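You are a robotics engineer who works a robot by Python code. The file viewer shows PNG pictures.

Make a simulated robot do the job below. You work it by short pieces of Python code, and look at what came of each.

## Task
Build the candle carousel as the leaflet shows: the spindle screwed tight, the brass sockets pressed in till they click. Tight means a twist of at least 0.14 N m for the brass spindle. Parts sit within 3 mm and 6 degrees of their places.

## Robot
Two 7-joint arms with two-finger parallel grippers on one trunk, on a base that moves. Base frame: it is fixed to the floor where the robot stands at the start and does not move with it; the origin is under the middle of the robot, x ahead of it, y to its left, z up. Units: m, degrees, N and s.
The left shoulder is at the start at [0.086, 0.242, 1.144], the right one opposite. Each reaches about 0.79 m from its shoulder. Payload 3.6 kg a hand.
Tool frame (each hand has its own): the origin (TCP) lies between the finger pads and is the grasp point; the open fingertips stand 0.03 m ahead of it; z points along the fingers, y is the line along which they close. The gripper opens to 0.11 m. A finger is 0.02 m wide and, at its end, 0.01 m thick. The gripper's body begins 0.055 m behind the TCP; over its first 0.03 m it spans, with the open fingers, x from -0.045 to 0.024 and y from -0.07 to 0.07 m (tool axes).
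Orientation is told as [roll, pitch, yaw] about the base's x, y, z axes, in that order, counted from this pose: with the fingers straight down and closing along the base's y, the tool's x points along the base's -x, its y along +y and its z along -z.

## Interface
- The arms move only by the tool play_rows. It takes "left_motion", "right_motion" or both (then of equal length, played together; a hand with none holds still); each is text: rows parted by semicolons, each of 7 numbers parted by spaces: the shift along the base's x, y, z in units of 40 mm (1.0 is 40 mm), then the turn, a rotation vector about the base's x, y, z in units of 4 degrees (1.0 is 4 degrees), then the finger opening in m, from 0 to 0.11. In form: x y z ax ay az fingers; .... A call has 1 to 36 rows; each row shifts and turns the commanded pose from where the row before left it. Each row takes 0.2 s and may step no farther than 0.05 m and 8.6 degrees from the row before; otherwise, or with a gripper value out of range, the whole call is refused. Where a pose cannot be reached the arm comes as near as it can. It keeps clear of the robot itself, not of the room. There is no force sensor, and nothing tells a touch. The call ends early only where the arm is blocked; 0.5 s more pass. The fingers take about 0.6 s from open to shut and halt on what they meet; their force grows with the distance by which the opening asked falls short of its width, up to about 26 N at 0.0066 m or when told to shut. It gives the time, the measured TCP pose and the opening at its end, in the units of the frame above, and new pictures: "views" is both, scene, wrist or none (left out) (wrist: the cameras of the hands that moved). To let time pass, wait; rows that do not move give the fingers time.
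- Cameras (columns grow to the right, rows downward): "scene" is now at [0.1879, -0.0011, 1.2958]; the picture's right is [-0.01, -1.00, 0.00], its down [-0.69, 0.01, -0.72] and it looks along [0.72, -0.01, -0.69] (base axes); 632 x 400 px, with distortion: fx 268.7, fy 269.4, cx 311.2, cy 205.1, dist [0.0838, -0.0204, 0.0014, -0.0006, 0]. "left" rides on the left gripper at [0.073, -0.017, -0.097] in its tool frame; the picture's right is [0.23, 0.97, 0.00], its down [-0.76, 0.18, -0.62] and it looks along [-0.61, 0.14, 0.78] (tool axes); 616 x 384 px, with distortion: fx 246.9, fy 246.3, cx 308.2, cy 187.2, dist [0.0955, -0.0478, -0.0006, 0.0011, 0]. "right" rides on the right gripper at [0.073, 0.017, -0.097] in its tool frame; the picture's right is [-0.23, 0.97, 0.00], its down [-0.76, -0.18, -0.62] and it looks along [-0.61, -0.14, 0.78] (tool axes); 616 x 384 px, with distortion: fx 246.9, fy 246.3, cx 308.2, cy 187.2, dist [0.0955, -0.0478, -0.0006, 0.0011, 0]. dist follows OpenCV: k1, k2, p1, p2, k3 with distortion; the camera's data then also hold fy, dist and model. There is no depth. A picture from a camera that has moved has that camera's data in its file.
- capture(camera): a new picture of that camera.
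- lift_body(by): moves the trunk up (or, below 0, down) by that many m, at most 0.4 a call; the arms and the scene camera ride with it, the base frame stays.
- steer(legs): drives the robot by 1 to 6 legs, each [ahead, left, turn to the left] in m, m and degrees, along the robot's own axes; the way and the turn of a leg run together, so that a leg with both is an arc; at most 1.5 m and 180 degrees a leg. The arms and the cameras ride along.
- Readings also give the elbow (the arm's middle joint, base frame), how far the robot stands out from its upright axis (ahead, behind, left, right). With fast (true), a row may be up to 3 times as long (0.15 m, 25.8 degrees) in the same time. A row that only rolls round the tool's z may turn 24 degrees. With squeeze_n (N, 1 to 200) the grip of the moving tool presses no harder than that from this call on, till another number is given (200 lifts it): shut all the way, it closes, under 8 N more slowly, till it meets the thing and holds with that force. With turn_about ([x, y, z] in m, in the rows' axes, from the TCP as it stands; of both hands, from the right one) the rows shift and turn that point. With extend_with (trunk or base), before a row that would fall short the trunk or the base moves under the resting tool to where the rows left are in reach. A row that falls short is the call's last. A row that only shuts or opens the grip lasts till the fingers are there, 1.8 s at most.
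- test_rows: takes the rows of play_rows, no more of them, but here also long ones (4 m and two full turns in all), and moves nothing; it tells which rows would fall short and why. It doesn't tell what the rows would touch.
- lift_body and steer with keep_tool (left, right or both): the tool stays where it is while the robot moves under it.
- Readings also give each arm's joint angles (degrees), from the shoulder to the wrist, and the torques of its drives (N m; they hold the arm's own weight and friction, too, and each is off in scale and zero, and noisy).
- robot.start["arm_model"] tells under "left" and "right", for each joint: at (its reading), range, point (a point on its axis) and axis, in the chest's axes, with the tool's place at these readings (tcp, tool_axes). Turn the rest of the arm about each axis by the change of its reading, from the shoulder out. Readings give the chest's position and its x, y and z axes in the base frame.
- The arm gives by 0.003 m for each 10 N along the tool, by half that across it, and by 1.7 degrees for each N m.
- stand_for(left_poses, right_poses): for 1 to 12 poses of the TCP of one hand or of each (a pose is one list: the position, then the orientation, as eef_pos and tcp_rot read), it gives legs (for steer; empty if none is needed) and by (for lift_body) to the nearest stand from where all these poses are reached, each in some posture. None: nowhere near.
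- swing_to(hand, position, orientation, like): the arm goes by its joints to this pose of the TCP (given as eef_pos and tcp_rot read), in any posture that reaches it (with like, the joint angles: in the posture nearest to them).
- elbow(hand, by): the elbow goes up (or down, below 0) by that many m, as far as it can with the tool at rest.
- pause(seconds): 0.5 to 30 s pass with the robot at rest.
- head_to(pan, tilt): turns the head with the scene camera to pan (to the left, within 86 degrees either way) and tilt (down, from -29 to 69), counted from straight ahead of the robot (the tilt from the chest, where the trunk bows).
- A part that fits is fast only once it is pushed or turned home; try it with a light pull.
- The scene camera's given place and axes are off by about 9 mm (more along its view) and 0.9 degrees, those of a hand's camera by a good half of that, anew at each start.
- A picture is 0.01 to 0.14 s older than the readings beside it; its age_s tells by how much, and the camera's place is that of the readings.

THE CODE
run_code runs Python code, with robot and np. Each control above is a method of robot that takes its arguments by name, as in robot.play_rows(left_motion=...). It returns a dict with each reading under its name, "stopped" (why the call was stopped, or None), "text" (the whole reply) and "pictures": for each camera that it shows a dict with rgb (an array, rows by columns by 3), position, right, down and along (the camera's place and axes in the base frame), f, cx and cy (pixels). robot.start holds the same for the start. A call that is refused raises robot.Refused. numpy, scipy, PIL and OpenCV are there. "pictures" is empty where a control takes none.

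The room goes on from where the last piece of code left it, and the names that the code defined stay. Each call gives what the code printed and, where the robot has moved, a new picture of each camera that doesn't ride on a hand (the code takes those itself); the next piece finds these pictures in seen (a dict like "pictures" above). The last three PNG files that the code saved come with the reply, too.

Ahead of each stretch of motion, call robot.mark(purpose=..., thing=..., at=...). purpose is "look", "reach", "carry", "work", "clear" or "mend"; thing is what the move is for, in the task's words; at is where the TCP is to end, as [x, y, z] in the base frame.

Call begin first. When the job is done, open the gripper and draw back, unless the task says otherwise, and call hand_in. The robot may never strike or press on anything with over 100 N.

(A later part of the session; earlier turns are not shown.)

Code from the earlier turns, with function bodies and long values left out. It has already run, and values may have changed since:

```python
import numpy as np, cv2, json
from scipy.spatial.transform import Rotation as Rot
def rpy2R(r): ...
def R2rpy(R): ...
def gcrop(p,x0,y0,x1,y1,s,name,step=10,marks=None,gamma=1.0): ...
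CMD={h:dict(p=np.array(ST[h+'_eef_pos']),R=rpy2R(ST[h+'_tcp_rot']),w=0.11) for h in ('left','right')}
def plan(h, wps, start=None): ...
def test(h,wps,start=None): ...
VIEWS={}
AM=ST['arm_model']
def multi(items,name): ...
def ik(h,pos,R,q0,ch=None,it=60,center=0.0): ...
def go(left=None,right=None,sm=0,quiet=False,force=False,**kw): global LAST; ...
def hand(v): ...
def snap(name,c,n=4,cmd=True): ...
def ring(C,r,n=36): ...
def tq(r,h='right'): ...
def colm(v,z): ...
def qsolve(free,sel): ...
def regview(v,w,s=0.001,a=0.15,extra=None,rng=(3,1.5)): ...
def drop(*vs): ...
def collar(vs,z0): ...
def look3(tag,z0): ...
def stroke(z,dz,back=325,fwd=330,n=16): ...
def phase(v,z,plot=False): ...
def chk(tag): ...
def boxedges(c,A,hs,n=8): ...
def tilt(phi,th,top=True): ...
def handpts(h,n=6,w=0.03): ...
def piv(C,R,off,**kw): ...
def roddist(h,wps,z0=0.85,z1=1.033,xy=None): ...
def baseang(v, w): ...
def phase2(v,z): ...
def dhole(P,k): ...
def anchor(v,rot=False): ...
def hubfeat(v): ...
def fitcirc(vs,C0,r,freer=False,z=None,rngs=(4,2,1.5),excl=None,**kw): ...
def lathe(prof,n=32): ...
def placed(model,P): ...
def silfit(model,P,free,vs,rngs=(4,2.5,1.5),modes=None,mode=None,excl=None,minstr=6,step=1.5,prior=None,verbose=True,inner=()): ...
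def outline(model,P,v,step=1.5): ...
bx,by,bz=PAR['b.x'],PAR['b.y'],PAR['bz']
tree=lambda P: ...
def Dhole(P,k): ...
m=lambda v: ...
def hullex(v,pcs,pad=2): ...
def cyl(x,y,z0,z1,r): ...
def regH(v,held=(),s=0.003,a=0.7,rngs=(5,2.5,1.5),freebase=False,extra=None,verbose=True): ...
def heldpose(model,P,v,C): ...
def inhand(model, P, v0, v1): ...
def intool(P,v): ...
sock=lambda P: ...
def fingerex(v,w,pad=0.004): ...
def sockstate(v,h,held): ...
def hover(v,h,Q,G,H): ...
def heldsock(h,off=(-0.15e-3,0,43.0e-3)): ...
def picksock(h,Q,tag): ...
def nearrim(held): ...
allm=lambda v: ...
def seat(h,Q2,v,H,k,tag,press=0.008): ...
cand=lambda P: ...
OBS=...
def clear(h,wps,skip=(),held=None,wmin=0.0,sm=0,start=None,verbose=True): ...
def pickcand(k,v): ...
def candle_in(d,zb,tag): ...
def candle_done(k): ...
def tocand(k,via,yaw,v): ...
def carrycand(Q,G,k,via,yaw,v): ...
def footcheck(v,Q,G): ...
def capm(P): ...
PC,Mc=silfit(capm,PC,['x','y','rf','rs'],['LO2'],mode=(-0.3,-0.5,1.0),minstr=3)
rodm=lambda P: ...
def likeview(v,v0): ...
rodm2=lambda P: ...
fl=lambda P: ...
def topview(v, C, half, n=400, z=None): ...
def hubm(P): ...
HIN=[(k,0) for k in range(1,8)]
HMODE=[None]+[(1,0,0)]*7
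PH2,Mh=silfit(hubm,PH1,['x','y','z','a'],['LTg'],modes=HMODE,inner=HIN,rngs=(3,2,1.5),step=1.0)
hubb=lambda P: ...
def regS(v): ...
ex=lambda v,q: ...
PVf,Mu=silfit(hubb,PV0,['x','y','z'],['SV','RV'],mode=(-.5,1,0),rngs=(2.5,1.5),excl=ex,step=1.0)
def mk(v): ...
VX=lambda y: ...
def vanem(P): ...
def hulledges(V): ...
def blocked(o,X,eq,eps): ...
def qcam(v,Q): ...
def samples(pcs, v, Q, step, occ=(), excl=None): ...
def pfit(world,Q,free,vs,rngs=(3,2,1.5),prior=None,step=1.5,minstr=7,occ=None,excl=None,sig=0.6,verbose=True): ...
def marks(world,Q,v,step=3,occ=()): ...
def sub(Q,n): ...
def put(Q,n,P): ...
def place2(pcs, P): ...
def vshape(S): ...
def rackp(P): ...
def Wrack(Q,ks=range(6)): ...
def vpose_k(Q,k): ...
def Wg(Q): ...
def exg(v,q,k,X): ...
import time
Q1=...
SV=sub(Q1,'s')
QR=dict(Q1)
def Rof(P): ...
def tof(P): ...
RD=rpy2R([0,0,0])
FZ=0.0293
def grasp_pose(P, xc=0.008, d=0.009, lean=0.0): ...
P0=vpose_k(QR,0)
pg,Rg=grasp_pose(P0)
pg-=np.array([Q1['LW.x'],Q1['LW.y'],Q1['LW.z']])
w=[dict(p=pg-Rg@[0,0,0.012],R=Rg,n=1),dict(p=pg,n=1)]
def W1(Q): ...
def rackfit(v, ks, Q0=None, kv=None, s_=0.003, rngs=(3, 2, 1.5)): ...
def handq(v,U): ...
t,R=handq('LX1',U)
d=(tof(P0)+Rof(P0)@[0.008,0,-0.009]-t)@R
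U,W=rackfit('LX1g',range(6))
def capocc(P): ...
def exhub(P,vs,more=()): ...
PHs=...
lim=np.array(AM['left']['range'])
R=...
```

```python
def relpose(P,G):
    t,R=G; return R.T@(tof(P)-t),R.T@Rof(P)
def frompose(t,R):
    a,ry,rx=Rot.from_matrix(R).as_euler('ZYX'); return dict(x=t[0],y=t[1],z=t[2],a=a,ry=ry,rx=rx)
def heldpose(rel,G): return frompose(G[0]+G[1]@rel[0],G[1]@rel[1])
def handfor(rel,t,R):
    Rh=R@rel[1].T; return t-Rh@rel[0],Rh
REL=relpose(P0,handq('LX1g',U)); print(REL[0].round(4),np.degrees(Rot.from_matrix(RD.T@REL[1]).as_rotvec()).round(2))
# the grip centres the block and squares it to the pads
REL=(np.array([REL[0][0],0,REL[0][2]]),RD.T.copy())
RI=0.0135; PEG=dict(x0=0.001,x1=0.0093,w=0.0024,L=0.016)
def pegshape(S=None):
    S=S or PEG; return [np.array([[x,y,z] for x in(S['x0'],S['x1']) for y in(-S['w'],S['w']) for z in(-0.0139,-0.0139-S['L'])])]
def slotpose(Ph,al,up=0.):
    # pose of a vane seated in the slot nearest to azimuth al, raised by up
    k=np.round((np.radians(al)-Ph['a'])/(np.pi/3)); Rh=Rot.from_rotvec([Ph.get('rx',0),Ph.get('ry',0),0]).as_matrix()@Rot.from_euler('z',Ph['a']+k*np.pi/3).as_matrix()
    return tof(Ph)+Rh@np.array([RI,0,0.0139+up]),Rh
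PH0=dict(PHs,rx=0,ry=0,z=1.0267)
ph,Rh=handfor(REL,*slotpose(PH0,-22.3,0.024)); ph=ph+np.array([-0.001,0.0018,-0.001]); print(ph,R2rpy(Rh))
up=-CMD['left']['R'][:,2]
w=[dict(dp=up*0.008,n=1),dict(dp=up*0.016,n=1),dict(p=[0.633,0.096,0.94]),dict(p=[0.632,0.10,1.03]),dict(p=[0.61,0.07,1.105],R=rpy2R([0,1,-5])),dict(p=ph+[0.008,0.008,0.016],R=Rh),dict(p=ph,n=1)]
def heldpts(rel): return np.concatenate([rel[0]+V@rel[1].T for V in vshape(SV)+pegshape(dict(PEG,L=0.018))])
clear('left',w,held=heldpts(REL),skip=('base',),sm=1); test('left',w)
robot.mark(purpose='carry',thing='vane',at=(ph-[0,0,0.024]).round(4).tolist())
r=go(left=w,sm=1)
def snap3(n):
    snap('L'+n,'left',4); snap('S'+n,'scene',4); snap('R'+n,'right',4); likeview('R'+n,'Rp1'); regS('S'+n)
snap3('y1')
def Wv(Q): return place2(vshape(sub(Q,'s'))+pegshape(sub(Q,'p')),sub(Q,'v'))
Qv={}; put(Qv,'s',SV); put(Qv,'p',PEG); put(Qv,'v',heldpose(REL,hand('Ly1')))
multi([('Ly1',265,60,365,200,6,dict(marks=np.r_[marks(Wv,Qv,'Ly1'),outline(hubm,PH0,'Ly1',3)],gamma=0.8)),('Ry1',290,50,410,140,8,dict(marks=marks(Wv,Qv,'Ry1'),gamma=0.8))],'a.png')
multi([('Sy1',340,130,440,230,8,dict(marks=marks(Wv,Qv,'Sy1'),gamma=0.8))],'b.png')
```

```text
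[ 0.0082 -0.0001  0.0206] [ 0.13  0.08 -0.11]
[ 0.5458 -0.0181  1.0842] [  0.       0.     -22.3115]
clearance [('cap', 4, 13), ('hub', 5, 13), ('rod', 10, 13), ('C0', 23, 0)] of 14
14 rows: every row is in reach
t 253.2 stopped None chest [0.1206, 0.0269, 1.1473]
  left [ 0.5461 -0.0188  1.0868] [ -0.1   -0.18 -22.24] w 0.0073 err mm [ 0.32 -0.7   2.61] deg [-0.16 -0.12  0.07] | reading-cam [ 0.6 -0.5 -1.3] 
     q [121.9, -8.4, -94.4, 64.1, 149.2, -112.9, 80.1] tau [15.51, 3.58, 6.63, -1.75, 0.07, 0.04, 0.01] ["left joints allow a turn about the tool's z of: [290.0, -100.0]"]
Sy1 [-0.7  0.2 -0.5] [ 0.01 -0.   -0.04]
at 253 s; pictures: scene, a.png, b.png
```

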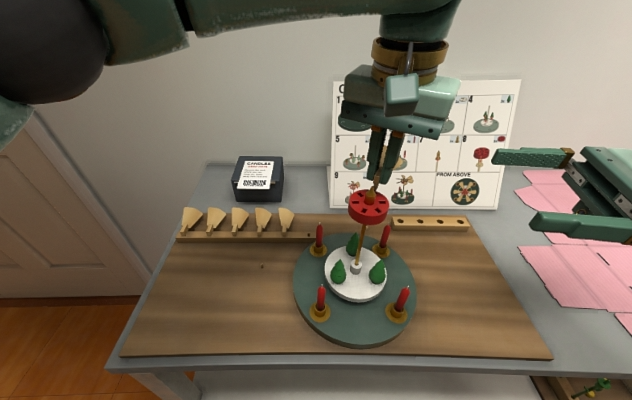

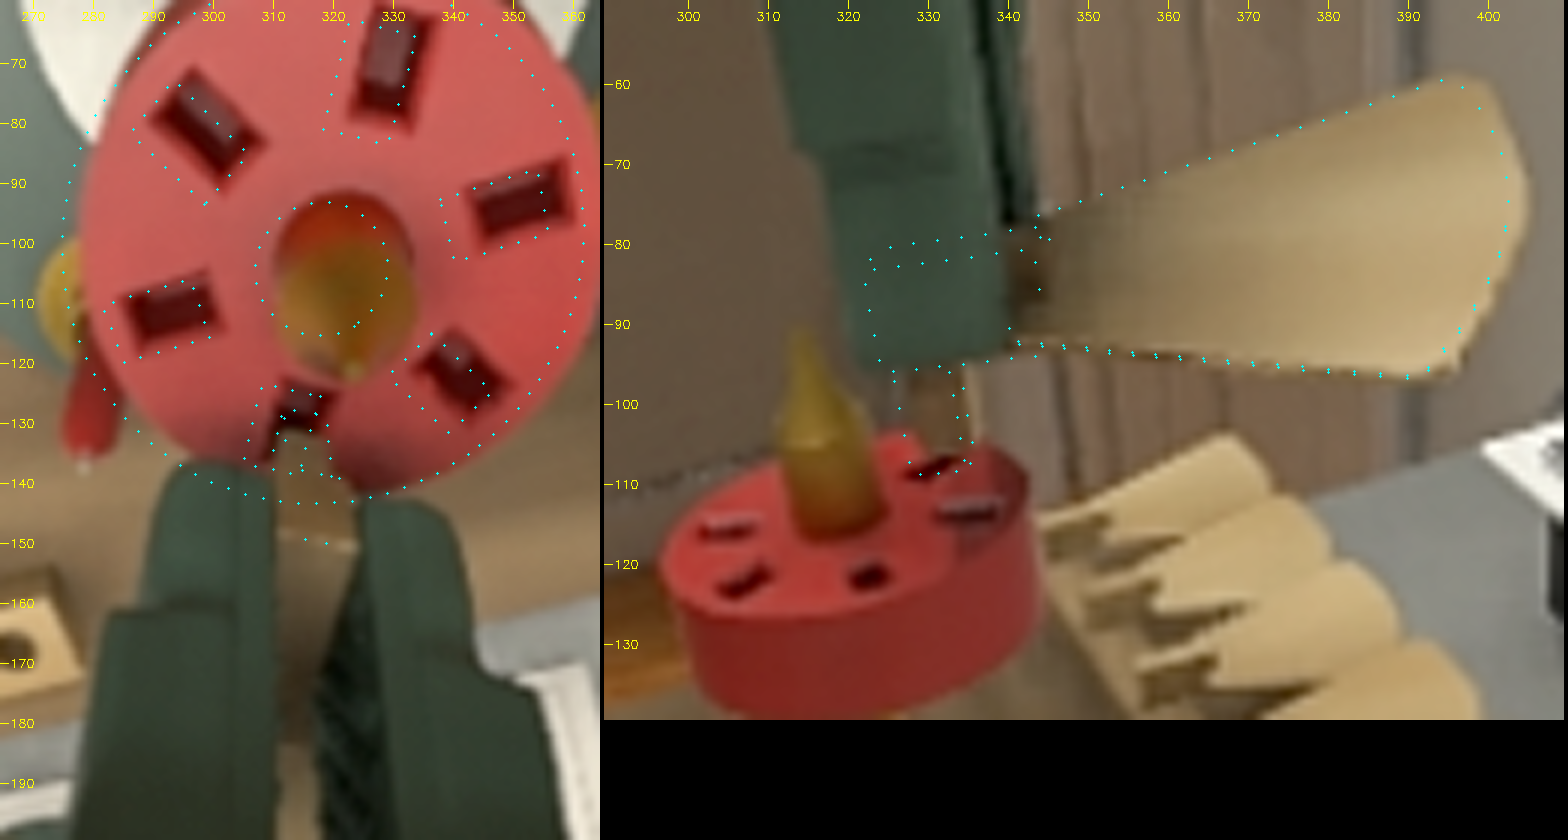

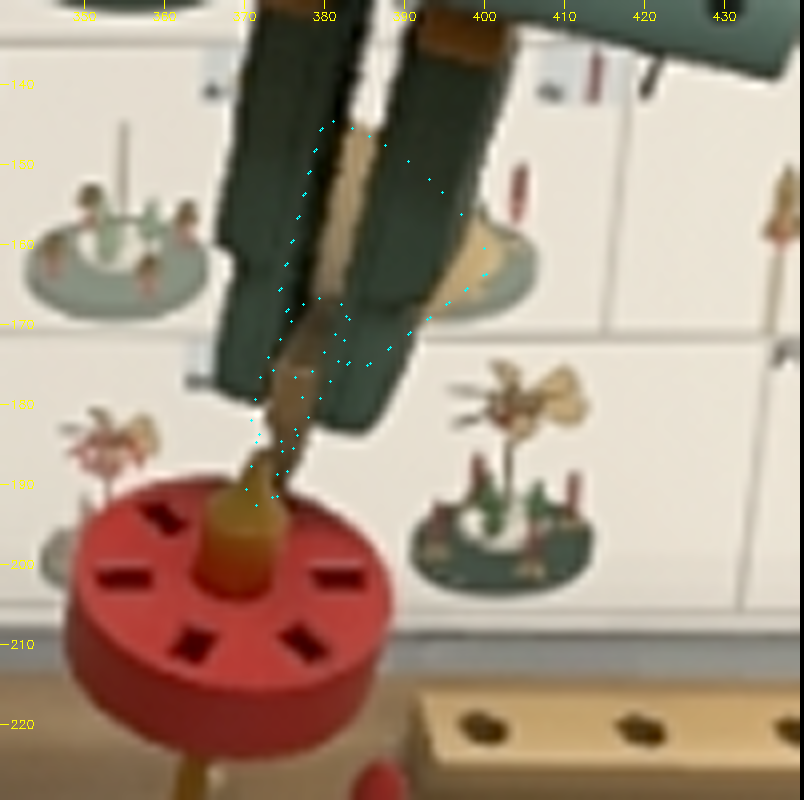

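```python
def vaneocc(Pv): return place2(vshape(SV)+pegshape(),Pv)
def hubfitL(v,P0,more=(),free=('x','y','z','a'),rngs=(4,2.5,1.5)):
    P=dict(P0)
    for g in rngs:
        P,M=silfit(hubm,P,list(free),[v],modes=HMODE,inner=HIN,rngs=(g,),step=1.0,excl=exhub(P,[v],more),verbose=g==rngs[-1])
    return P
Pv=heldpose(REL,hand('Ly1'))
PHl=hubfitL('Ly1',dict(PH0,y=PH0['y']+0.001),vaneocc(Pv))
def fingerpcs(G,w):
    t,R=G; out=[]
    for s in(-1,1):
        out.append(np.array([[x,s*y,z] for x in(-0.0098,0.0098) for y in(w/2,w/2+0.0102) for z in(0.008,FZ)])@R.T+t)
        out.append(np.array([[x,s*y,z] for x in(-0.011,0.011) for y in(w/2,w/2+0.0155) for z in(-0.055,0.008)])@R.T+t)
    return out
# the hand's true place = its commanded place shifted by the hub's misfit
dW=tof(PH0)-tof(PHl); Gt=(hand('Ly1')[0]+dW,hand('Ly1')[1]); print('hand true - cmd',(dW*1000).round(1))
put(Qv,'v',heldpose(REL,Gt)); put(Qv,'p',dict(PEG,L=0.0135))
oc=fingerpcs(Gt,0.0078)+capocc(PH0)
Qv1,M=pfit(Wv,Qv,['v.x','v.y','v.z','v.ry','p.L','p.x0','p.x1'],['Ry1','Sy1'],rngs=(2.5,1.5),occ={'Ry1':oc,'Sy1':oc},step=1.0,prior={'v.ry':(0,0.03),'p.x0':(0.001,0.001),'p.x1':(0.0093,0.001)})
print('vane by side views - by hand view',((tof(sub(Qv1,'v'))-tof(sub(Qv,'v')))*1000).round(1))
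Ql=dict(Qv1); put(Ql,'v',Pv)
multi([('Ly1',295,110,340,160,14,dict(marks=np.r_[marks(Wv,Ql,'Ly1',1.5),outline(hubm,PHl,'Ly1',1.5)],gamma=0.8)),('Ry1',315,75,360,120,16,dict(marks=marks(Wv,Qv1,'Ry1',1.5,occ=oc),gamma=0.8))],'a.png')
```

```text
{'x': 0.5252, 'y': -0.0093, 'z': 1.0292, 'a': np.float64(37.9)} {'Ly1': (470, 0.01, 0.31)}
hand true - cmd [ 1.5 -2.4 -2.5]
v.x=539.2±0.1  v.y=-17.6±0.3  v.z=1064.2±0.2  v.ry=-0.3°±0.2  p.L=15.0±0.6  p.x0=1.5±0.4  p.x1=9.3±1.0
{'Ry1': (208, 0.35), 'Sy1': (27, 0.53)}
vane by side views - by hand view [-0.6 -0.3  3.1]
at 253 s; pictures: a.png
```

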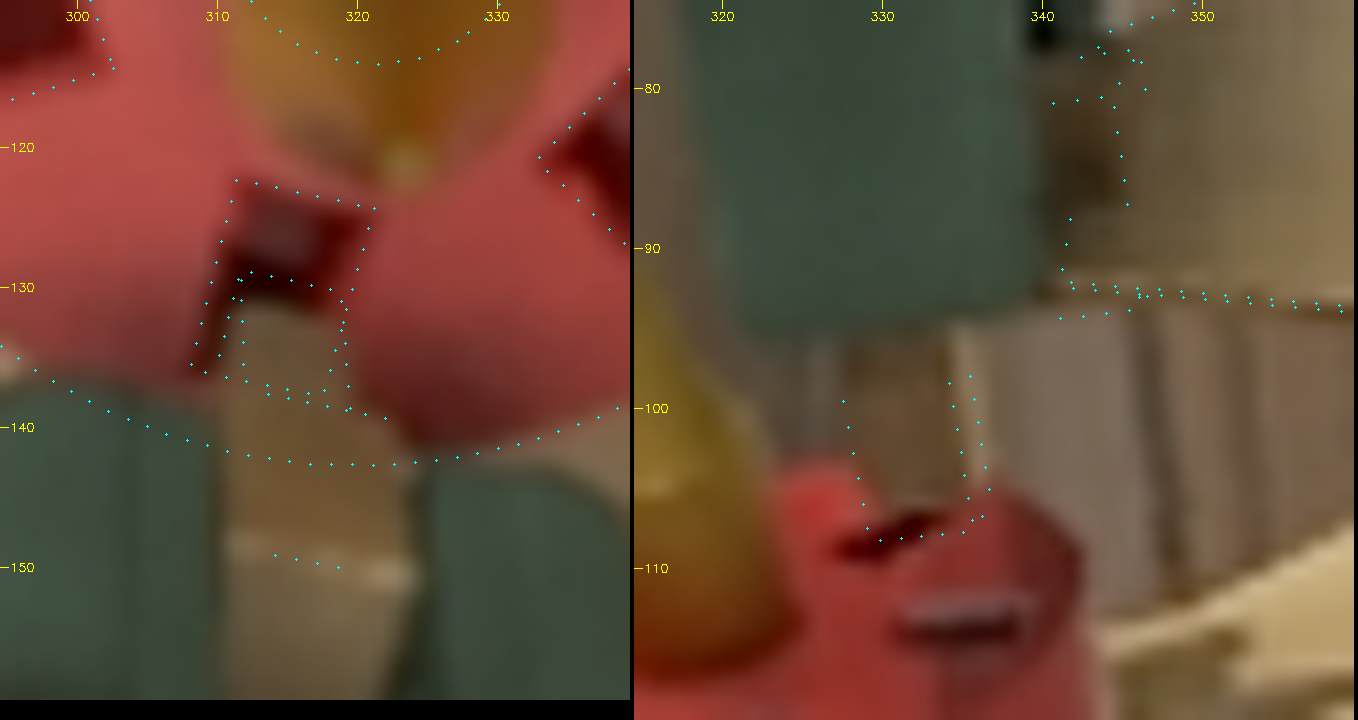

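```python
HS=dict(R=0.028,rh=0.0072,r0=0.0139,r1=0.024,sw=0.0034,th=0.018); RI=0.014; PEG=dict(x0=0.001,x1=0.009,w=0.0025,L=0.0125)
PH0.update(HS)
def hubpcs(P):
    th=np.linspace(0,2*np.pi,40,endpoint=False); out=[np.concatenate([np.c_[P['R']*np.cos(th),P['R']*np.sin(th),np.full(40,z)] for z in(0,-P['th'])])]
    for k in range(6):
        Rz=Rot.from_euler('z',60*k,degrees=True).as_matrix()
        out.append(np.array([[x,y,z] for x in(P['r0']+0.0003,P['r1']-0.0003) for y in(-P['sw']+0.0003,P['sw']-0.0003) for z in(0.00002,0.00015)])@Rz.T)
    R=Rot.from_rotvec([P.get('rx',0),P.get('ry',0),0]).as_matrix()@Rot.from_euler('z',P['a']).as_matrix()
    return [V@R.T+tof(P) for V in out]
SEATED=[]   # azimuths (deg, relative to the hub's angle) of the vanes put in
def seatedpcs(Ph,droop=2.5):
    out=[]
    for al in SEATED:
        t,R=slotpose(Ph,np.degrees(Ph['a'])+al,0.0005); t=t+R@[0.0005,0,0]; out+=place2(vshape(SV),frompose(t,R@Rot.from_euler('y',droop,degrees=True).as_matrix()))
    return out
def joint(n,Ph,rel,rngs=(3,2,1.5),held=True,views='LRS',d0=(0.0005,-0.002,0.0005),verbose=True):
    L='L'+n; vs=[c+n for c in views]; U={}; put(U,'h',{k:Ph.get(k,0.) for k in('x','y','z','a','rx','ry')})
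    for c,x in zip(('x','y','z','rx','ry','rz'),list(d0)+[0,0,0]): U[f'{L}.{c}']=x
    U['q.ry']=0.; H0=hand(L); w=VIEWS[L]['w']; sh=vshape(SV)+pegshape()
    def G(Q):
        dR=Rot.from_rotvec([Q[L+'.rx'],Q[L+'.ry'],Q[L+'.rz']]).as_matrix(); return H0[0]+np.array([Q[L+'.x'],Q[L+'.y'],Q[L+'.z']]),dR@H0[1]
    def vp(Q):
        P=heldpose(rel,G(Q)); c=np.array([0.01,0,-0.004]); R0=Rof(P); R1=R0@Rot.from_euler('y',Q['q.ry']).as_matrix(); return frompose(tof(P)+R0@c-R1@c,R1)
    def W(Q): return hubpcs(dict(HS,**sub(Q,'h')))+(place2(sh,vp(Q)) if held else [])
    pri={f'{L}.{c}':(x,0.003) for c,x in zip('xyz',d0)}; pri.update({f'{L}.{c}':(0,np.radians(0.25)) for c in('rx','ry','rz')}); pri.update({'h.rx':(Ph.get('rx',0),0.03),'h.ry':(Ph.get('ry',0),0.03),'q.ry':(0,0.02),'h.z':(1.0267,0.001),'h.x':(0.5267,0.001),'h.y':(-0.0116,0.001)})
    fr=['h.x','h.y','h.z','h.a','h.rx','h.ry']+[f'{L}.{c}' for c in('x','y','z','rx','ry','rz')]+(['q.ry'] if held else [])
    for g in rngs:
        Ph=dict(HS,**sub(U,'h')); oc=[np.concatenate([ring(tof(Ph)+[0,0,z],r,16) for z,r in((0.0003,0.0068),(0.016,0.0068),(0.031,0.001))])]+seatedpcs(Ph); fo=fingerpcs(G(U),w+0.0005)
        U,M=pfit(W,U,fr,vs,rngs=(g,),prior=pri,step=1.5,occ={v:oc+(fo if v!=L else []) for v in vs},verbose=verbose and g==rngs[-1],excl=lambda v,q,k,X:(v==L and k>=7))
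    return U,W,dict(HS,**sub(U,'h')),vp(U),oc,fo,G(U)
t0=time.time(); U,W,PHj,Pvj,oc,fo,Gj=joint('y1',PH0,REL); print(time.time()-t0)
ts,Rs=slotpose(PHj,-22.3); print('seat - vane, in vane axes',((ts-tof(Pvj))@Rs*1000).round(1),np.degrees(Rot.from_matrix(Rof(Pvj).T@Rs).as_rotvec()).round(1))
def show3(n,U,W,oc,fo):
    multi([('L'+n,265,45,375,165,6,dict(marks=marks(W,U,'L'+n,2,oc),gamma=0.8)),('R'+n,230,50,420,170,4.5,dict(marks=marks(W,U,'R'+n,2,oc+fo),gamma=0.8))],'a.png')
    multi([('S'+n,290,130,450,270,6,dict(marks=marks(W,U,'S'+n,2,oc+fo),gamma=0.8))],'b.png')
show3('y1',U,W,oc,fo)
```

```text
h.x=526.8±0.1  h.y=-11.6±0.1  h.z=1027.0±0.1  h.a=38.0°±0.2  h.rx=0.9°±0.2  h.ry=-1.0°±0.2  Ly1.x=1.3±0.1  Ly1.y=-2.3±0.2  Ly1.z=0.4±0.2  Ly1.rx=0.0°±0.2  Ly1.ry=0.3°±0.2  Ly1.rz=-0.0°±0.2  q.ry=-0.7°±0.3
{'Ly1': (415, 0.5), 'Ry1': (269, 0.37), 'Sy1': (156, 0.33)}
2.133450746536255
seat - vane, in vane axes [ -0.1  -0.3 -22.9] [ 1.3 -0.2  0.4]
at 253 s; pictures: a.png, b.png
```

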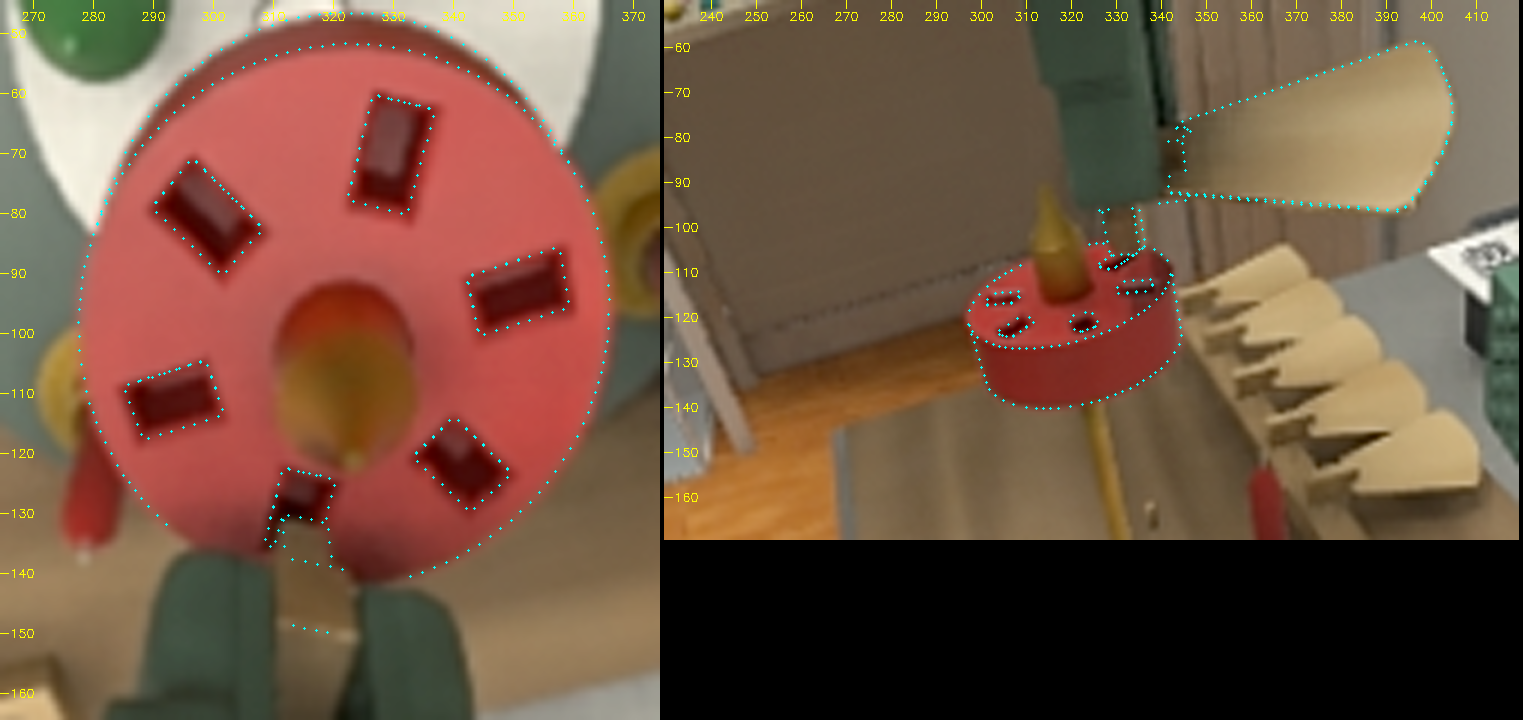

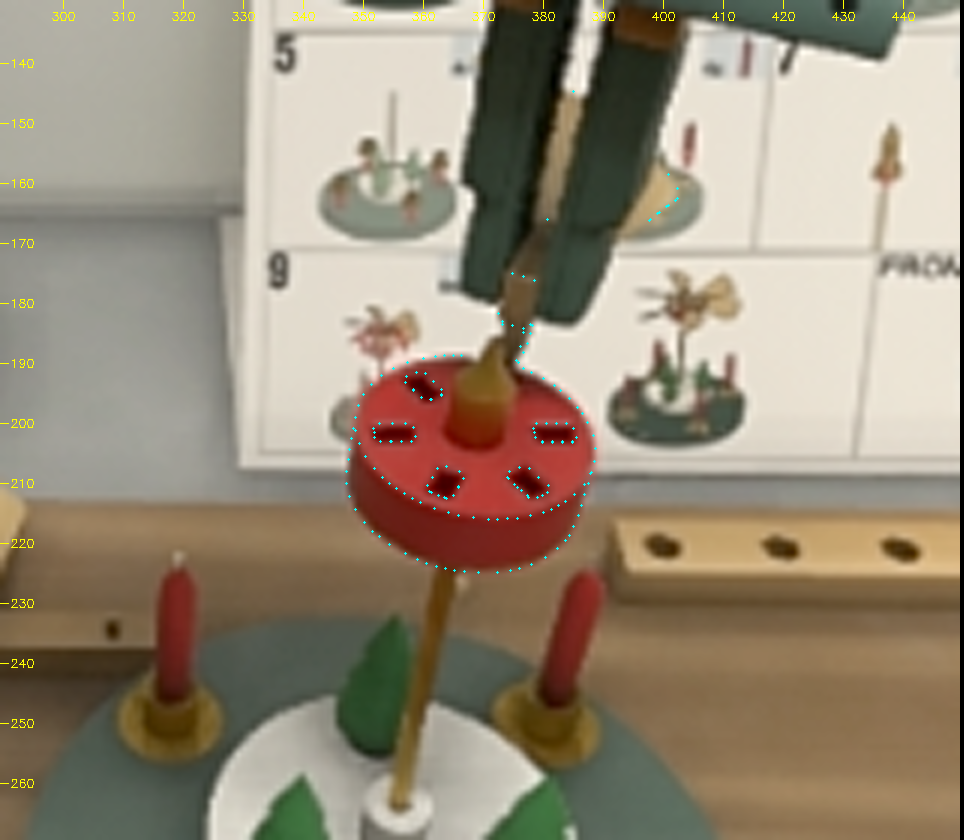

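```python
dlt=ts-tof(Pvj); print((dlt*1000).round(1)); p1=CMD['left']['p']+[dlt[0],dlt[1],0]; D=-dlt[2]
r=go(left=[dict(p=p1-[0,0,d],n=1) for d in (0.007,0.011,0.015,0.019,D-0.0003)])
snap3('z1')
HS.update(R=0.0277)
U,W,PHj,Pvj,oc,fo,Gj=joint('z1',PHj,REL)
ts,Rs=slotpose(PHj,-22.3); print('seat - vane, in vane axes',((ts-tof(Pvj))@Rs*1000).round(1),np.degrees(Rot.from_matrix(Rof(Pvj).T@Rs).as_rotvec()).round(1))
def show3(n,U,W,oc,fo):
    multi([('L'+n,255,55,385,185,5,dict(marks=marks(W,U,'L'+n,3,oc),gamma=0.8)),('R'+n,220,50,430,180,4.5,dict(marks=marks(W,U,'R'+n,3,oc+fo),gamma=0.8))],'a.png')
    multi([('S'+n,280,130,460,280,5,dict(marks=marks(W,U,'S'+n,3,oc+fo),gamma=0.8))],'b.png')
show3('z1',U,W,oc,fo)
```

```text
[  0.2   0.2 -22.9]
t 254.5 stopped None chest [0.121, 0.0268, 1.1472]
  left [ 0.5464 -0.0197  1.064 ] [ -0.26  -0.18 -22.39] w 0.0073 err mm [ 0.37 -1.81  2.35] deg [-0.31 -0.07 -0.08] | reading-cam [-0.5  1.3 -0.6] 
     q [119.5, -7.7, -95.1, 66.4, 145.8, -110.1, 79.9] tau [15.78, 3.26, 6.34, -1.18, 0.04, 0.08, 0.03] ["left joints allow a turn about the tool's z of: [290.0, -110.0]"]
Sz1 [-0.5  0.2 -0.7] [ 0.    0.   -0.01]
h.x=526.2±0.1  h.y=-11.7±0.1  h.z=1027.3±0.1  h.a=38.2°±0.2  h.rx=1.2°±0.2  h.ry=-0.9°±0.2  Lz1.x=0.7±0.1  Lz1.y=-2.0±0.2  Lz1.z=-0.5±0.2  Lz1.rx=0.2°±0.2  Lz1.ry=0.0°±0.2  Lz1.rz=0.0°±0.2  q.ry=-1.6°±0.4
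{'Lz1': (437, 0.49), 'Rz1': (230, 0.47), 'Sz1': (129, 0.26)}
seat - vane, in vane axes [ 0.1 -0.4  1.1] [1.2 1.1 0.5]
at 255 s; pictures: scene, a.png, b.png
```

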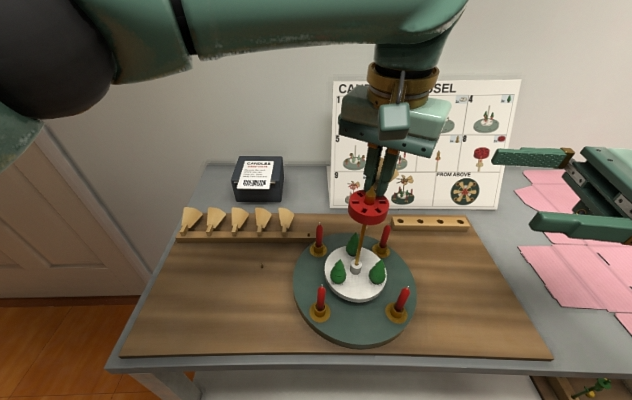

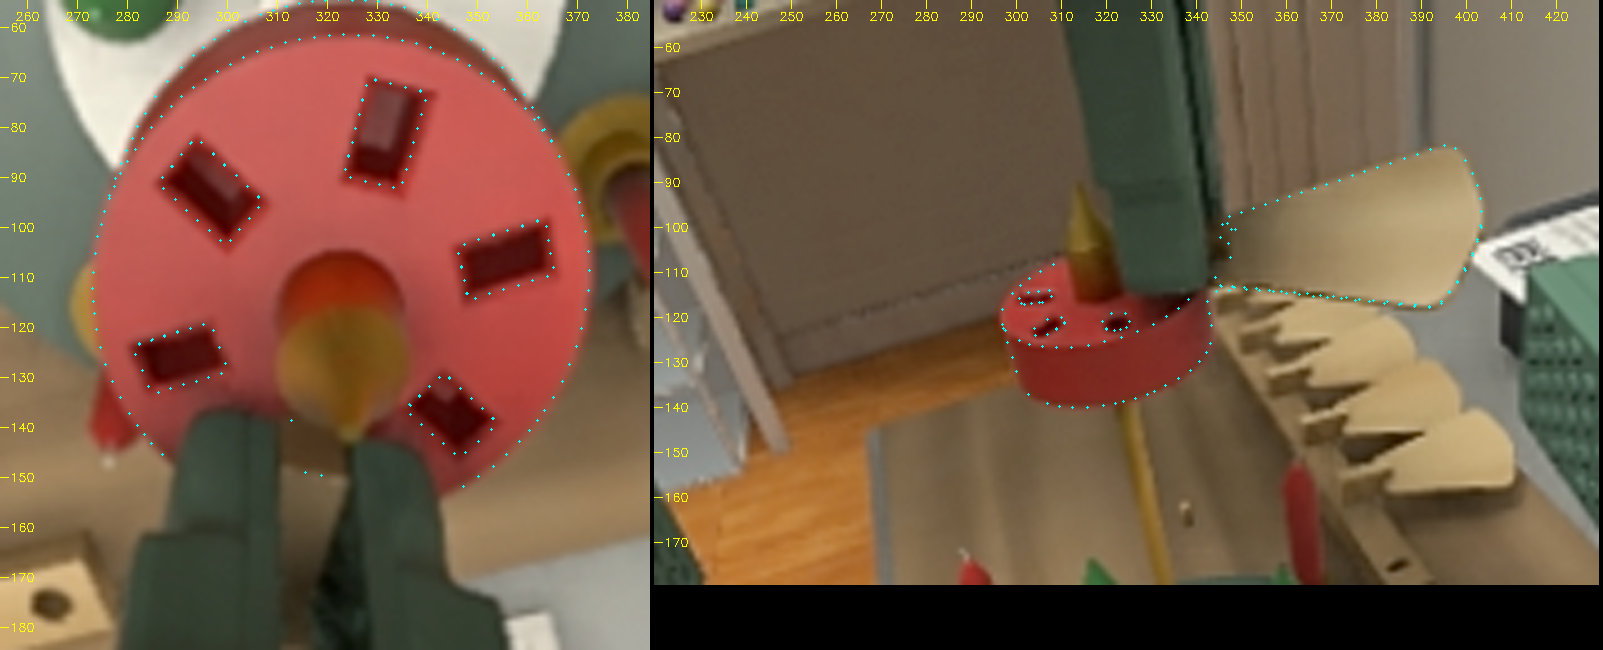

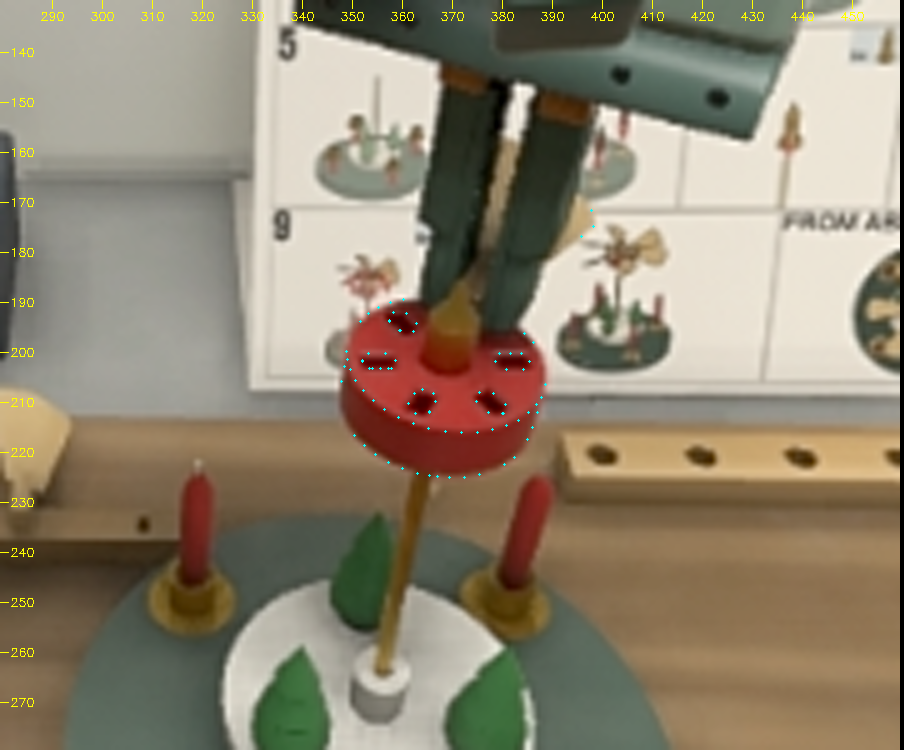

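```python
SEATED.append(-60)
OBS['sweep']=(bx,by,1.012,1.052,0.097)
def release_rows(w=0.015):
    up=np.array([0,0,1.]); return [dict(dp=-up*0.0008,n=1),dict(w=w,n=1),dict(n=1)]
def to_rack(k,lean=0.,xc=0.008,d=0.009,off=(-0.0003,0.001,0),yaw0=None):
    P=vpose_k(QR,k); P['rx']=0; pg,Rg=grasp_pose(P,xc,d,lean); pg=pg+np.array(off); up=Rof(P)[:,2]
    return P,pg,Rg,pg+up*0.026
P1,pg,Rg,ph=to_rack(1)
p0=CMD['left']['p']
w=[dict(dp=[0,0,0.012],n=1),dict(dp=[0.002,0,0.026],n=1),dict(p=[0.575,0.05,1.11],R=rpy2R([0,0,-10]),w=0.018),dict(p=[0.622,0.14,1.07],R=Rg),dict(p=[0.626,0.147,0.95]),dict(p=ph)]
clear('left',w[2:],start=plan('left',w[:2])[-1]); clear('left',w,sm=1,skip=('sweep',)); test('left',w)
robot.mark(purpose='clear',thing='vane',at=[float(p0[0]),float(p0[1]),1.10])
r=go(left=release_rows(),quiet=True)
robot.mark(purpose='reach',thing='vane',at=pg.round(4).tolist())
r=go(left=w,sm=1)
snap3('h2')
U,W=rackfit('Lh2',range(1,6))
gcrop(VIEWS['Lh2'],220,90,440,240,5,'a.png',step=10,marks=marks(W,U,'Lh2'),gamma=0.8)
multi([('Rh2',220,50,430,180,4,dict(gamma=0.8)),('Sh2',290,130,450,270,4,dict(gamma=0.8))],'b.png')
```

```text
clearance [('sweep', 11, 12), ('cap', 15, 0), ('C0', 39, 12), ('rod', 42, 0)] of 13
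clearance [('cap', 3, 0), ('rod', 12, 0), ('hub', 12, 0), ('C0', 39, 14)] of 15
15 rows: every row is in reach
t 258.9 stopped None chest [0.1209, 0.0269, 1.1476]
  left [0.6251 0.1429 0.8895] [-0.18  2.57  6.7 ] w 0.0181 err mm [1.53 0.96 2.02] deg [-0.19  0.04 -0.04] | reading-cam [ 0.8 -0.7 -2. ] 
     q [101.5, 8.7, -105.5, 63.0, 128.1, -93.4, 80.7] tau [17.42, -0.41, 6.45, -0.14, 0.11, -0.01, 0.02] ["left joints allow a turn about the tool's z of: [270.0, -110.0]"]
Sh2 [-0.2  0.2 -1. ] [-0.    0.01  0.01]
Lh2.x=1.3±0.1  Lh2.y=0.8±0.1  Lh2.z=-0.7±0.1  Lh2.rx=-0.4°±0.0  Lh2.ry=0.0°±0.1  Lh2.rz=0.1°±0.0
{'Lh2': (1154, 0.25)}
at 259 s; pictures: scene, a.png, b.png
```

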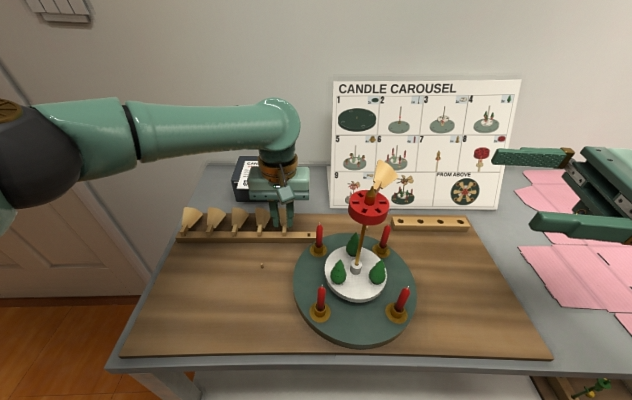

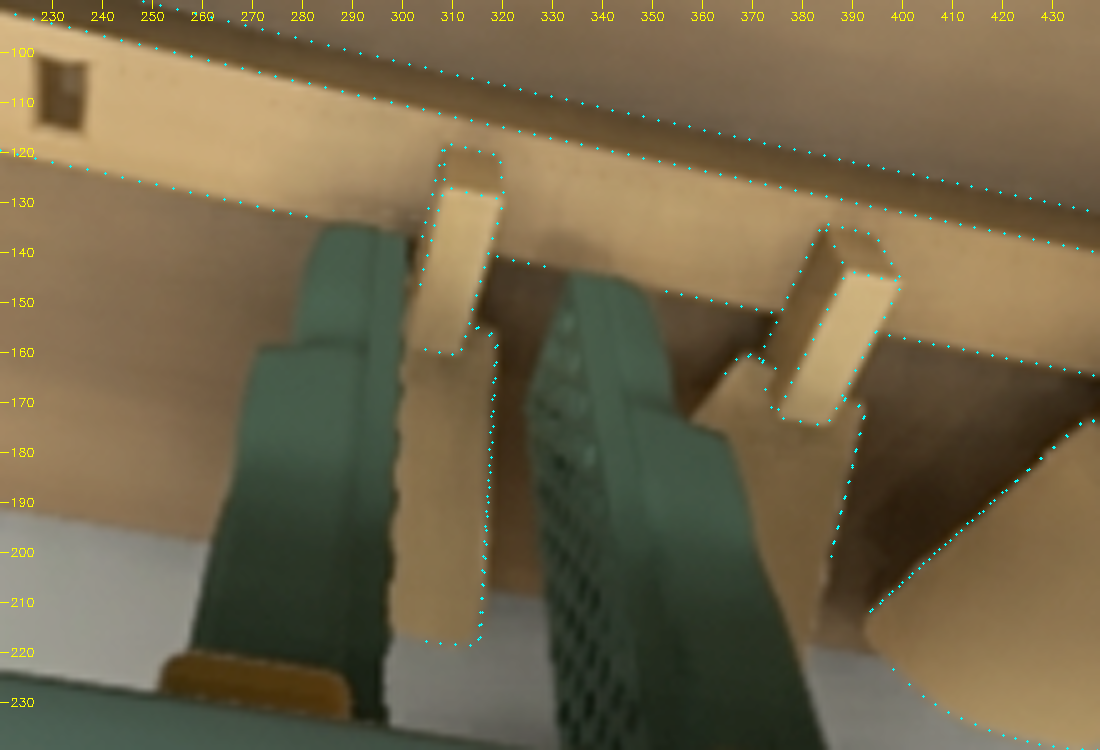

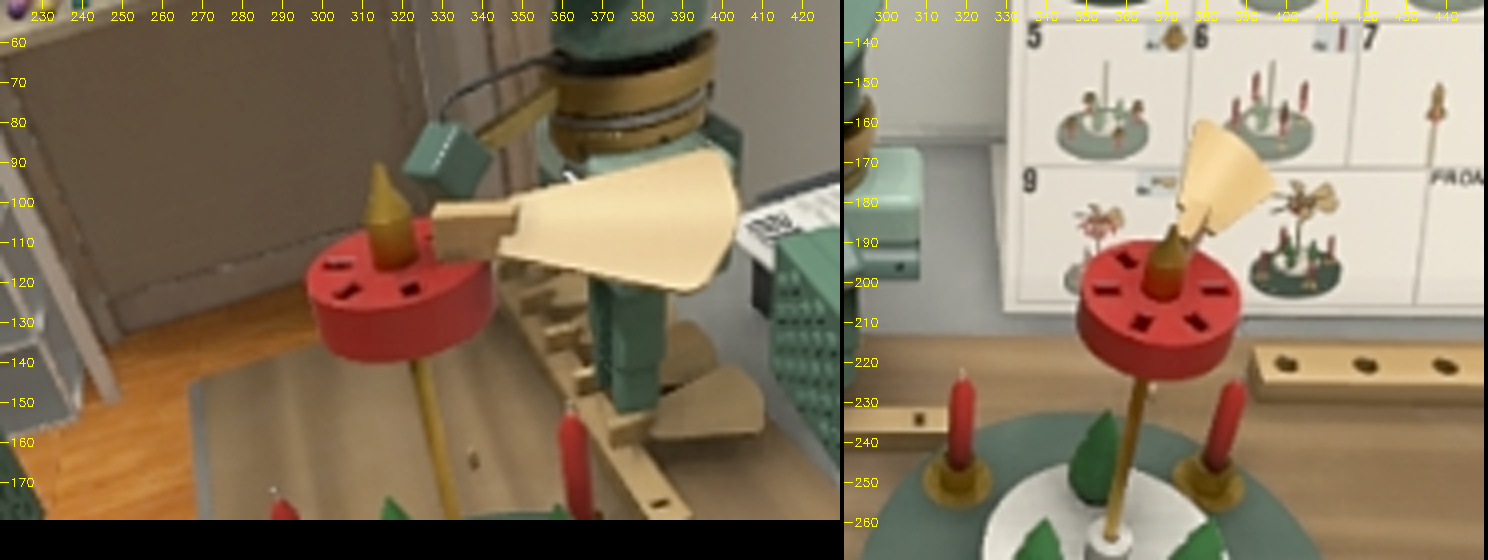

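```python
def topfit(n,Ph,als,rngs=(3,2,1.5),occ=None,verbose=True):
    # hub and seated vanes from the scene and side views; each vane: lift, droop, yaw, radial shift
    vs=['R'+n,'S'+n]; U={}; put(U,'h',{k:Ph.get(k,0.) for k in('x','y','z','a','rx','ry')}); sh=vshape(SV); pri={'h.rx':(0,0.03),'h.ry':(0,0.03)}; fr=['h.'+k for k in('x','y','z','a','rx','ry')]
    for i,al in enumerate(als):
        for c,m,s in(('up',0.0005,0.003),('dr',0.0005,0.001),('ry',0.044,0.04),('a',0,0.03)): U[f'n{i}.{c}']=m; pri[f'n{i}.{c}']=(m,s); fr.append(f'n{i}.{c}')
    def W(Q):
        Ph=dict(HS,**sub(Q,'h')); out=hubpcs(Ph)
        for i,al in enumerate(als):
            N=sub(Q,f'n{i}'); t,R=slotpose(Ph,np.degrees(Ph['a'])+al,N['up']); out+=place2(sh,frompose(t+R@[N['dr'],0,0],R@Rot.from_euler('ZY',[N['a'],N['ry']]).as_matrix()))
        return out
    for g in rngs:
        oc=[np.concatenate([ring(tof(sub(U,'h'))+[0,0,z],r,16) for z,r in((0.0003,0.0068),(0.016,0.0068),(0.031,0.001))])]+list(occ or [])
        U,M=pfit(W,U,fr,vs,rngs=(g,),prior=pri,occ={v:oc for v in vs},verbose=verbose and g==rngs[-1])
    return U,W,dict(HS,**sub(U,'h')),oc
Ut,Wt,PHt,oc=topfit('h2',PHj,SEATED)
def offs(v,U): return np.array([U[v+'.x'],U[v+'.y'],U[v+'.z']])
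def pick(n,k,P,U,xc=0.008,d=0.009,lean=0.,ks=None):
    pg,Rg=grasp_pose(P,xc,d,lean); pg=pg-offs('Lh'+n,U); up=Rof(P)[:,2]
    go(left=[dict(p=pg+up*0.011,R=Rg,n=1),dict(p=pg,n=1)],quiet=True)
    snap('Li'+n,'left',3); U,W=rackfit('Li'+n,range(k,6)); t,R=handq('Li'+n,U); pg2,_=grasp_pose(P,xc,d,lean); e=(pg2-t)@Rof(P); print('to go, vane axes mm',(e*1000).round(1))
    gcrop(VIEWS['Li'+n],260,100,440,240,5,'a.png',step=10,marks=marks(W,U,'Li'+n),gamma=0.8)
    return e
e=pick('2',1,P1,U)
assert abs(e[0])<0.0012 and abs(e[1])<0.002 and abs(e[2])<0.002
def grip(n,k,P,e,sq=12):
    go(left=[dict(dp=Rof(P)@[0,e[1],0],w=0.014,n=1)],quiet=True); r=go(left=[dict(w=0.0,n=1)],squeeze_n=sq)
    v='Li'+n+'g'; snap(v,'left',3); U,W=rackfit(v,range(k+1,6)); G=handq(v,U); rel=relpose(P,G); print('in hand',rel[0].round(4),np.degrees(Rot.from_matrix(RD.T@rel[1]).as_rotvec()).round(2))
    gcrop(VIEWS[v],260,100,440,240,5,'b.png',step=10,marks=np.r_[marks(W,U,v),marks(lambda Q:place2(vshape(SV),P),U,v,2)],gamma=0.8)
    assert 0.0055<r['left_width']<0.009
    pitch=Rot.from_matrix(RD.T@rel[1]).as_rotvec()[1]
    return np.array([rel[0][0],0,rel[0][2]]),RD.T@Rot.from_euler('y',pitch).as_matrix()
REL=grip('2',1,P1,e)
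```

```text
h.x=526.3±0.1  h.y=-11.7±0.1  h.z=1026.8±0.1  h.a=38.1°±0.5  h.rx=1.0°±0.3  h.ry=1.5°±0.3  n0.up=1.1±0.2  n0.dr=0.3±0.2  n0.ry=1.9°±0.4  n0.a=-0.0°±0.6
{'Rh2': (277, 0.31), 'Sh2': (192, 0.29)}
Li2.x=0.4±0.1  Li2.y=0.2±0.0  Li2.z=-1.1±0.1  Li2.rx=-0.5°±0.0  Li2.ry=0.3°±0.1  Li2.rz=0.3°±0.0
{'Li2': (1002, 0.26)}
to go, vane axes mm [0.9 0.5 0.5]
t 261.1 stopped None chest [0.1206, 0.0269, 1.1476]
  left [0.622  0.1405 0.8658] [-0.21  2.44  6.7 ] w 0.0069 err mm [0.59 0.03 3.68] deg [-0.2  -0.08 -0.03] | reading-cam [-0.1 -1.7 -1.6] 
     q [98.9, 8.4, -106.0, 62.7, 125.2, -90.8, 80.1] tau [17.89, -0.56, 6.34, -1.04, -0.1, 0.09, -0.05] ["left joints allow a turn about the tool's z of: [260.0, -110.0]"]
Li2g.x=-0.1±0.1  Li2g.y=0.1±0.1  Li2g.z=0.1±0.1  Li2g.rx=-0.4°±0.0  Li2g.ry=0.0°±0.1  Li2g.rz=0.2°±0.0
{'Li2g': (958, 0.24)}
in hand [0.0065 0.0002 0.021 ] [ 0.43 -0.1  -0.18]
at 261 s; pictures: scene, a.png, b.png
```

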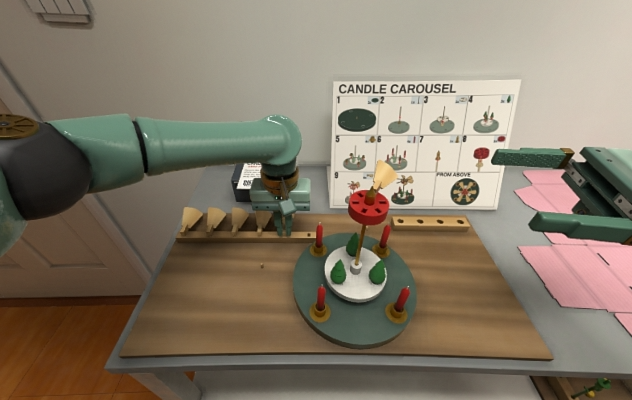

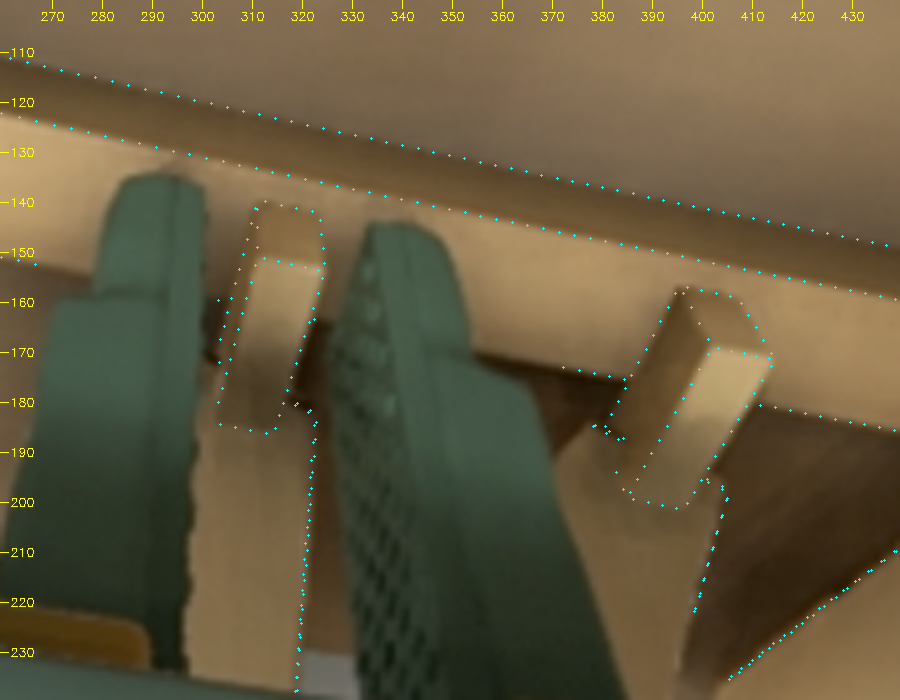

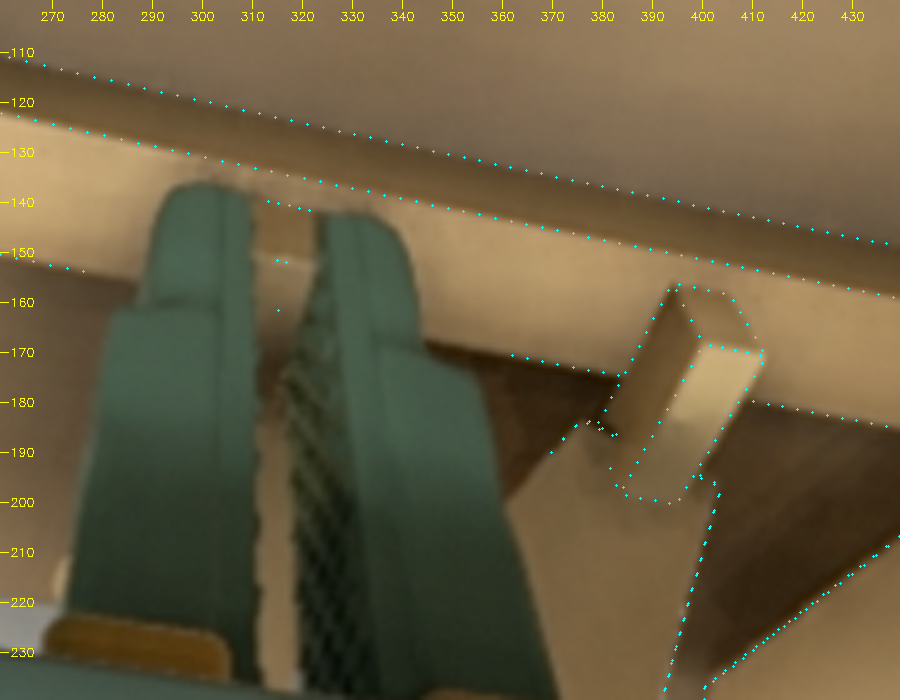

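```python
PH0=dict(PHt,rx=0,ry=0)
def Ryaw(yaw,pitch=0.): return rpy2R([0,pitch,yaw])
al=np.degrees(PH0['a'])-180
ph,Rh=handfor(REL,*slotpose(PH0,al,0.022)); ph=ph+np.array([-0.001,0.002,0.0]); print(ph,R2rpy(Rh))
up=Rof(P1)[:,2]
w=[dict(dp=up*0.008,n=1),dict(dp=up*0.016,n=1),dict(p=[0.626,0.147,0.96],n=2),dict(p=[0.622,0.14,1.07],R=Ryaw(-27,1),va=8.5),dict(p=[0.585,0.085,1.122],R=Ryaw(-69),va=8.5),dict(p=[0.528,0.005,1.124],R=Ryaw(-119),va=8.5),dict(p=ph+[0,0,0.02],R=Rh,va=8.5),dict(p=ph,n=2)]
clear('left',w[:-3],held=heldpts(REL),skip=('base',),sm=0); clear('left',w,held=heldpts(REL),skip=('base','sweep'),sm=1); test('left',w)
robot.mark(purpose='carry',thing='vane',at=(ph-[0,0,0.022]).round(4).tolist())
r=go(left=w,sm=1)
snap3('y2')
U,W,PHj,Pvj,oc,fo,Gj=joint('y2',PHt,REL,rngs=(4,3,2,1.5))
ts,Rs=slotpose(PHj,al); print('seat - vane, in vane axes',((ts-tof(Pvj))@Rs*1000).round(1),np.degrees(Rot.from_matrix(Rof(Pvj).T@Rs).as_rotvec()).round(1))
show3('y2',U,W,oc,fo)
```

```text
[ 0.5091 -0.0224  1.0837] [   0.        0.0954 -141.8754]
clearance [('sweep', 9, 2), ('C0', 26, 0), ('sock0', 60, 0), ('cap', 69, 12)] of 13
clearance [('cap', 0, 20), ('hub', 4, 23), ('rod', 11, 23), ('C0', 26, 0)] of 24
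24 rows: every row is in reach
t 266.5 stopped None chest [0.121, 0.0285, 1.1456]
  left [ 0.5095 -0.0241  1.0856] [  -0.16   -0.01 -141.74] w 0.0069 err mm [ 0.44 -1.71  1.84] deg [0.05 0.18 0.14] | reading-cam [ 0.2  1.5 -0.4] 
     q [108.8, -7.5, -74.4, 74.6, 144.4, -135.0, -14.4] tau [15.1, 0.68, 6.95, 0.27, 0.0, -0.01, 0.02] ["left joints allow a turn about the tool's z of: [180.0, -220.0]"]
Sy2 [-0.8  0.4 -0.4] [ 0.   -0.01 -0.03]
h.x=526.8±0.1  h.y=-11.5±0.1  h.z=1026.8±0.1  h.a=36.9°±0.2  h.rx=-0.4°±0.2  h.ry=1.4°±0.3  Ly2.x=1.2±0.2  Ly2.y=-1.3±0.2  Ly2.z=-0.9±0.2  Ly2.rx=-0.0°±0.2  Ly2.ry=0.5°±0.2  Ly2.rz=-0.4°±0.2  q.ry=-2.8°±0.4
{'Ly2': (349, 0.34), 'Ry2': (123, 0.49), 'Sy2': (226, 0.37)}
seat - vane, in vane axes [ -0.7   0.7 -20.2] [-0.3  1.8 -0.8]
at 267 s; pictures: scene, a.png, b.png
```

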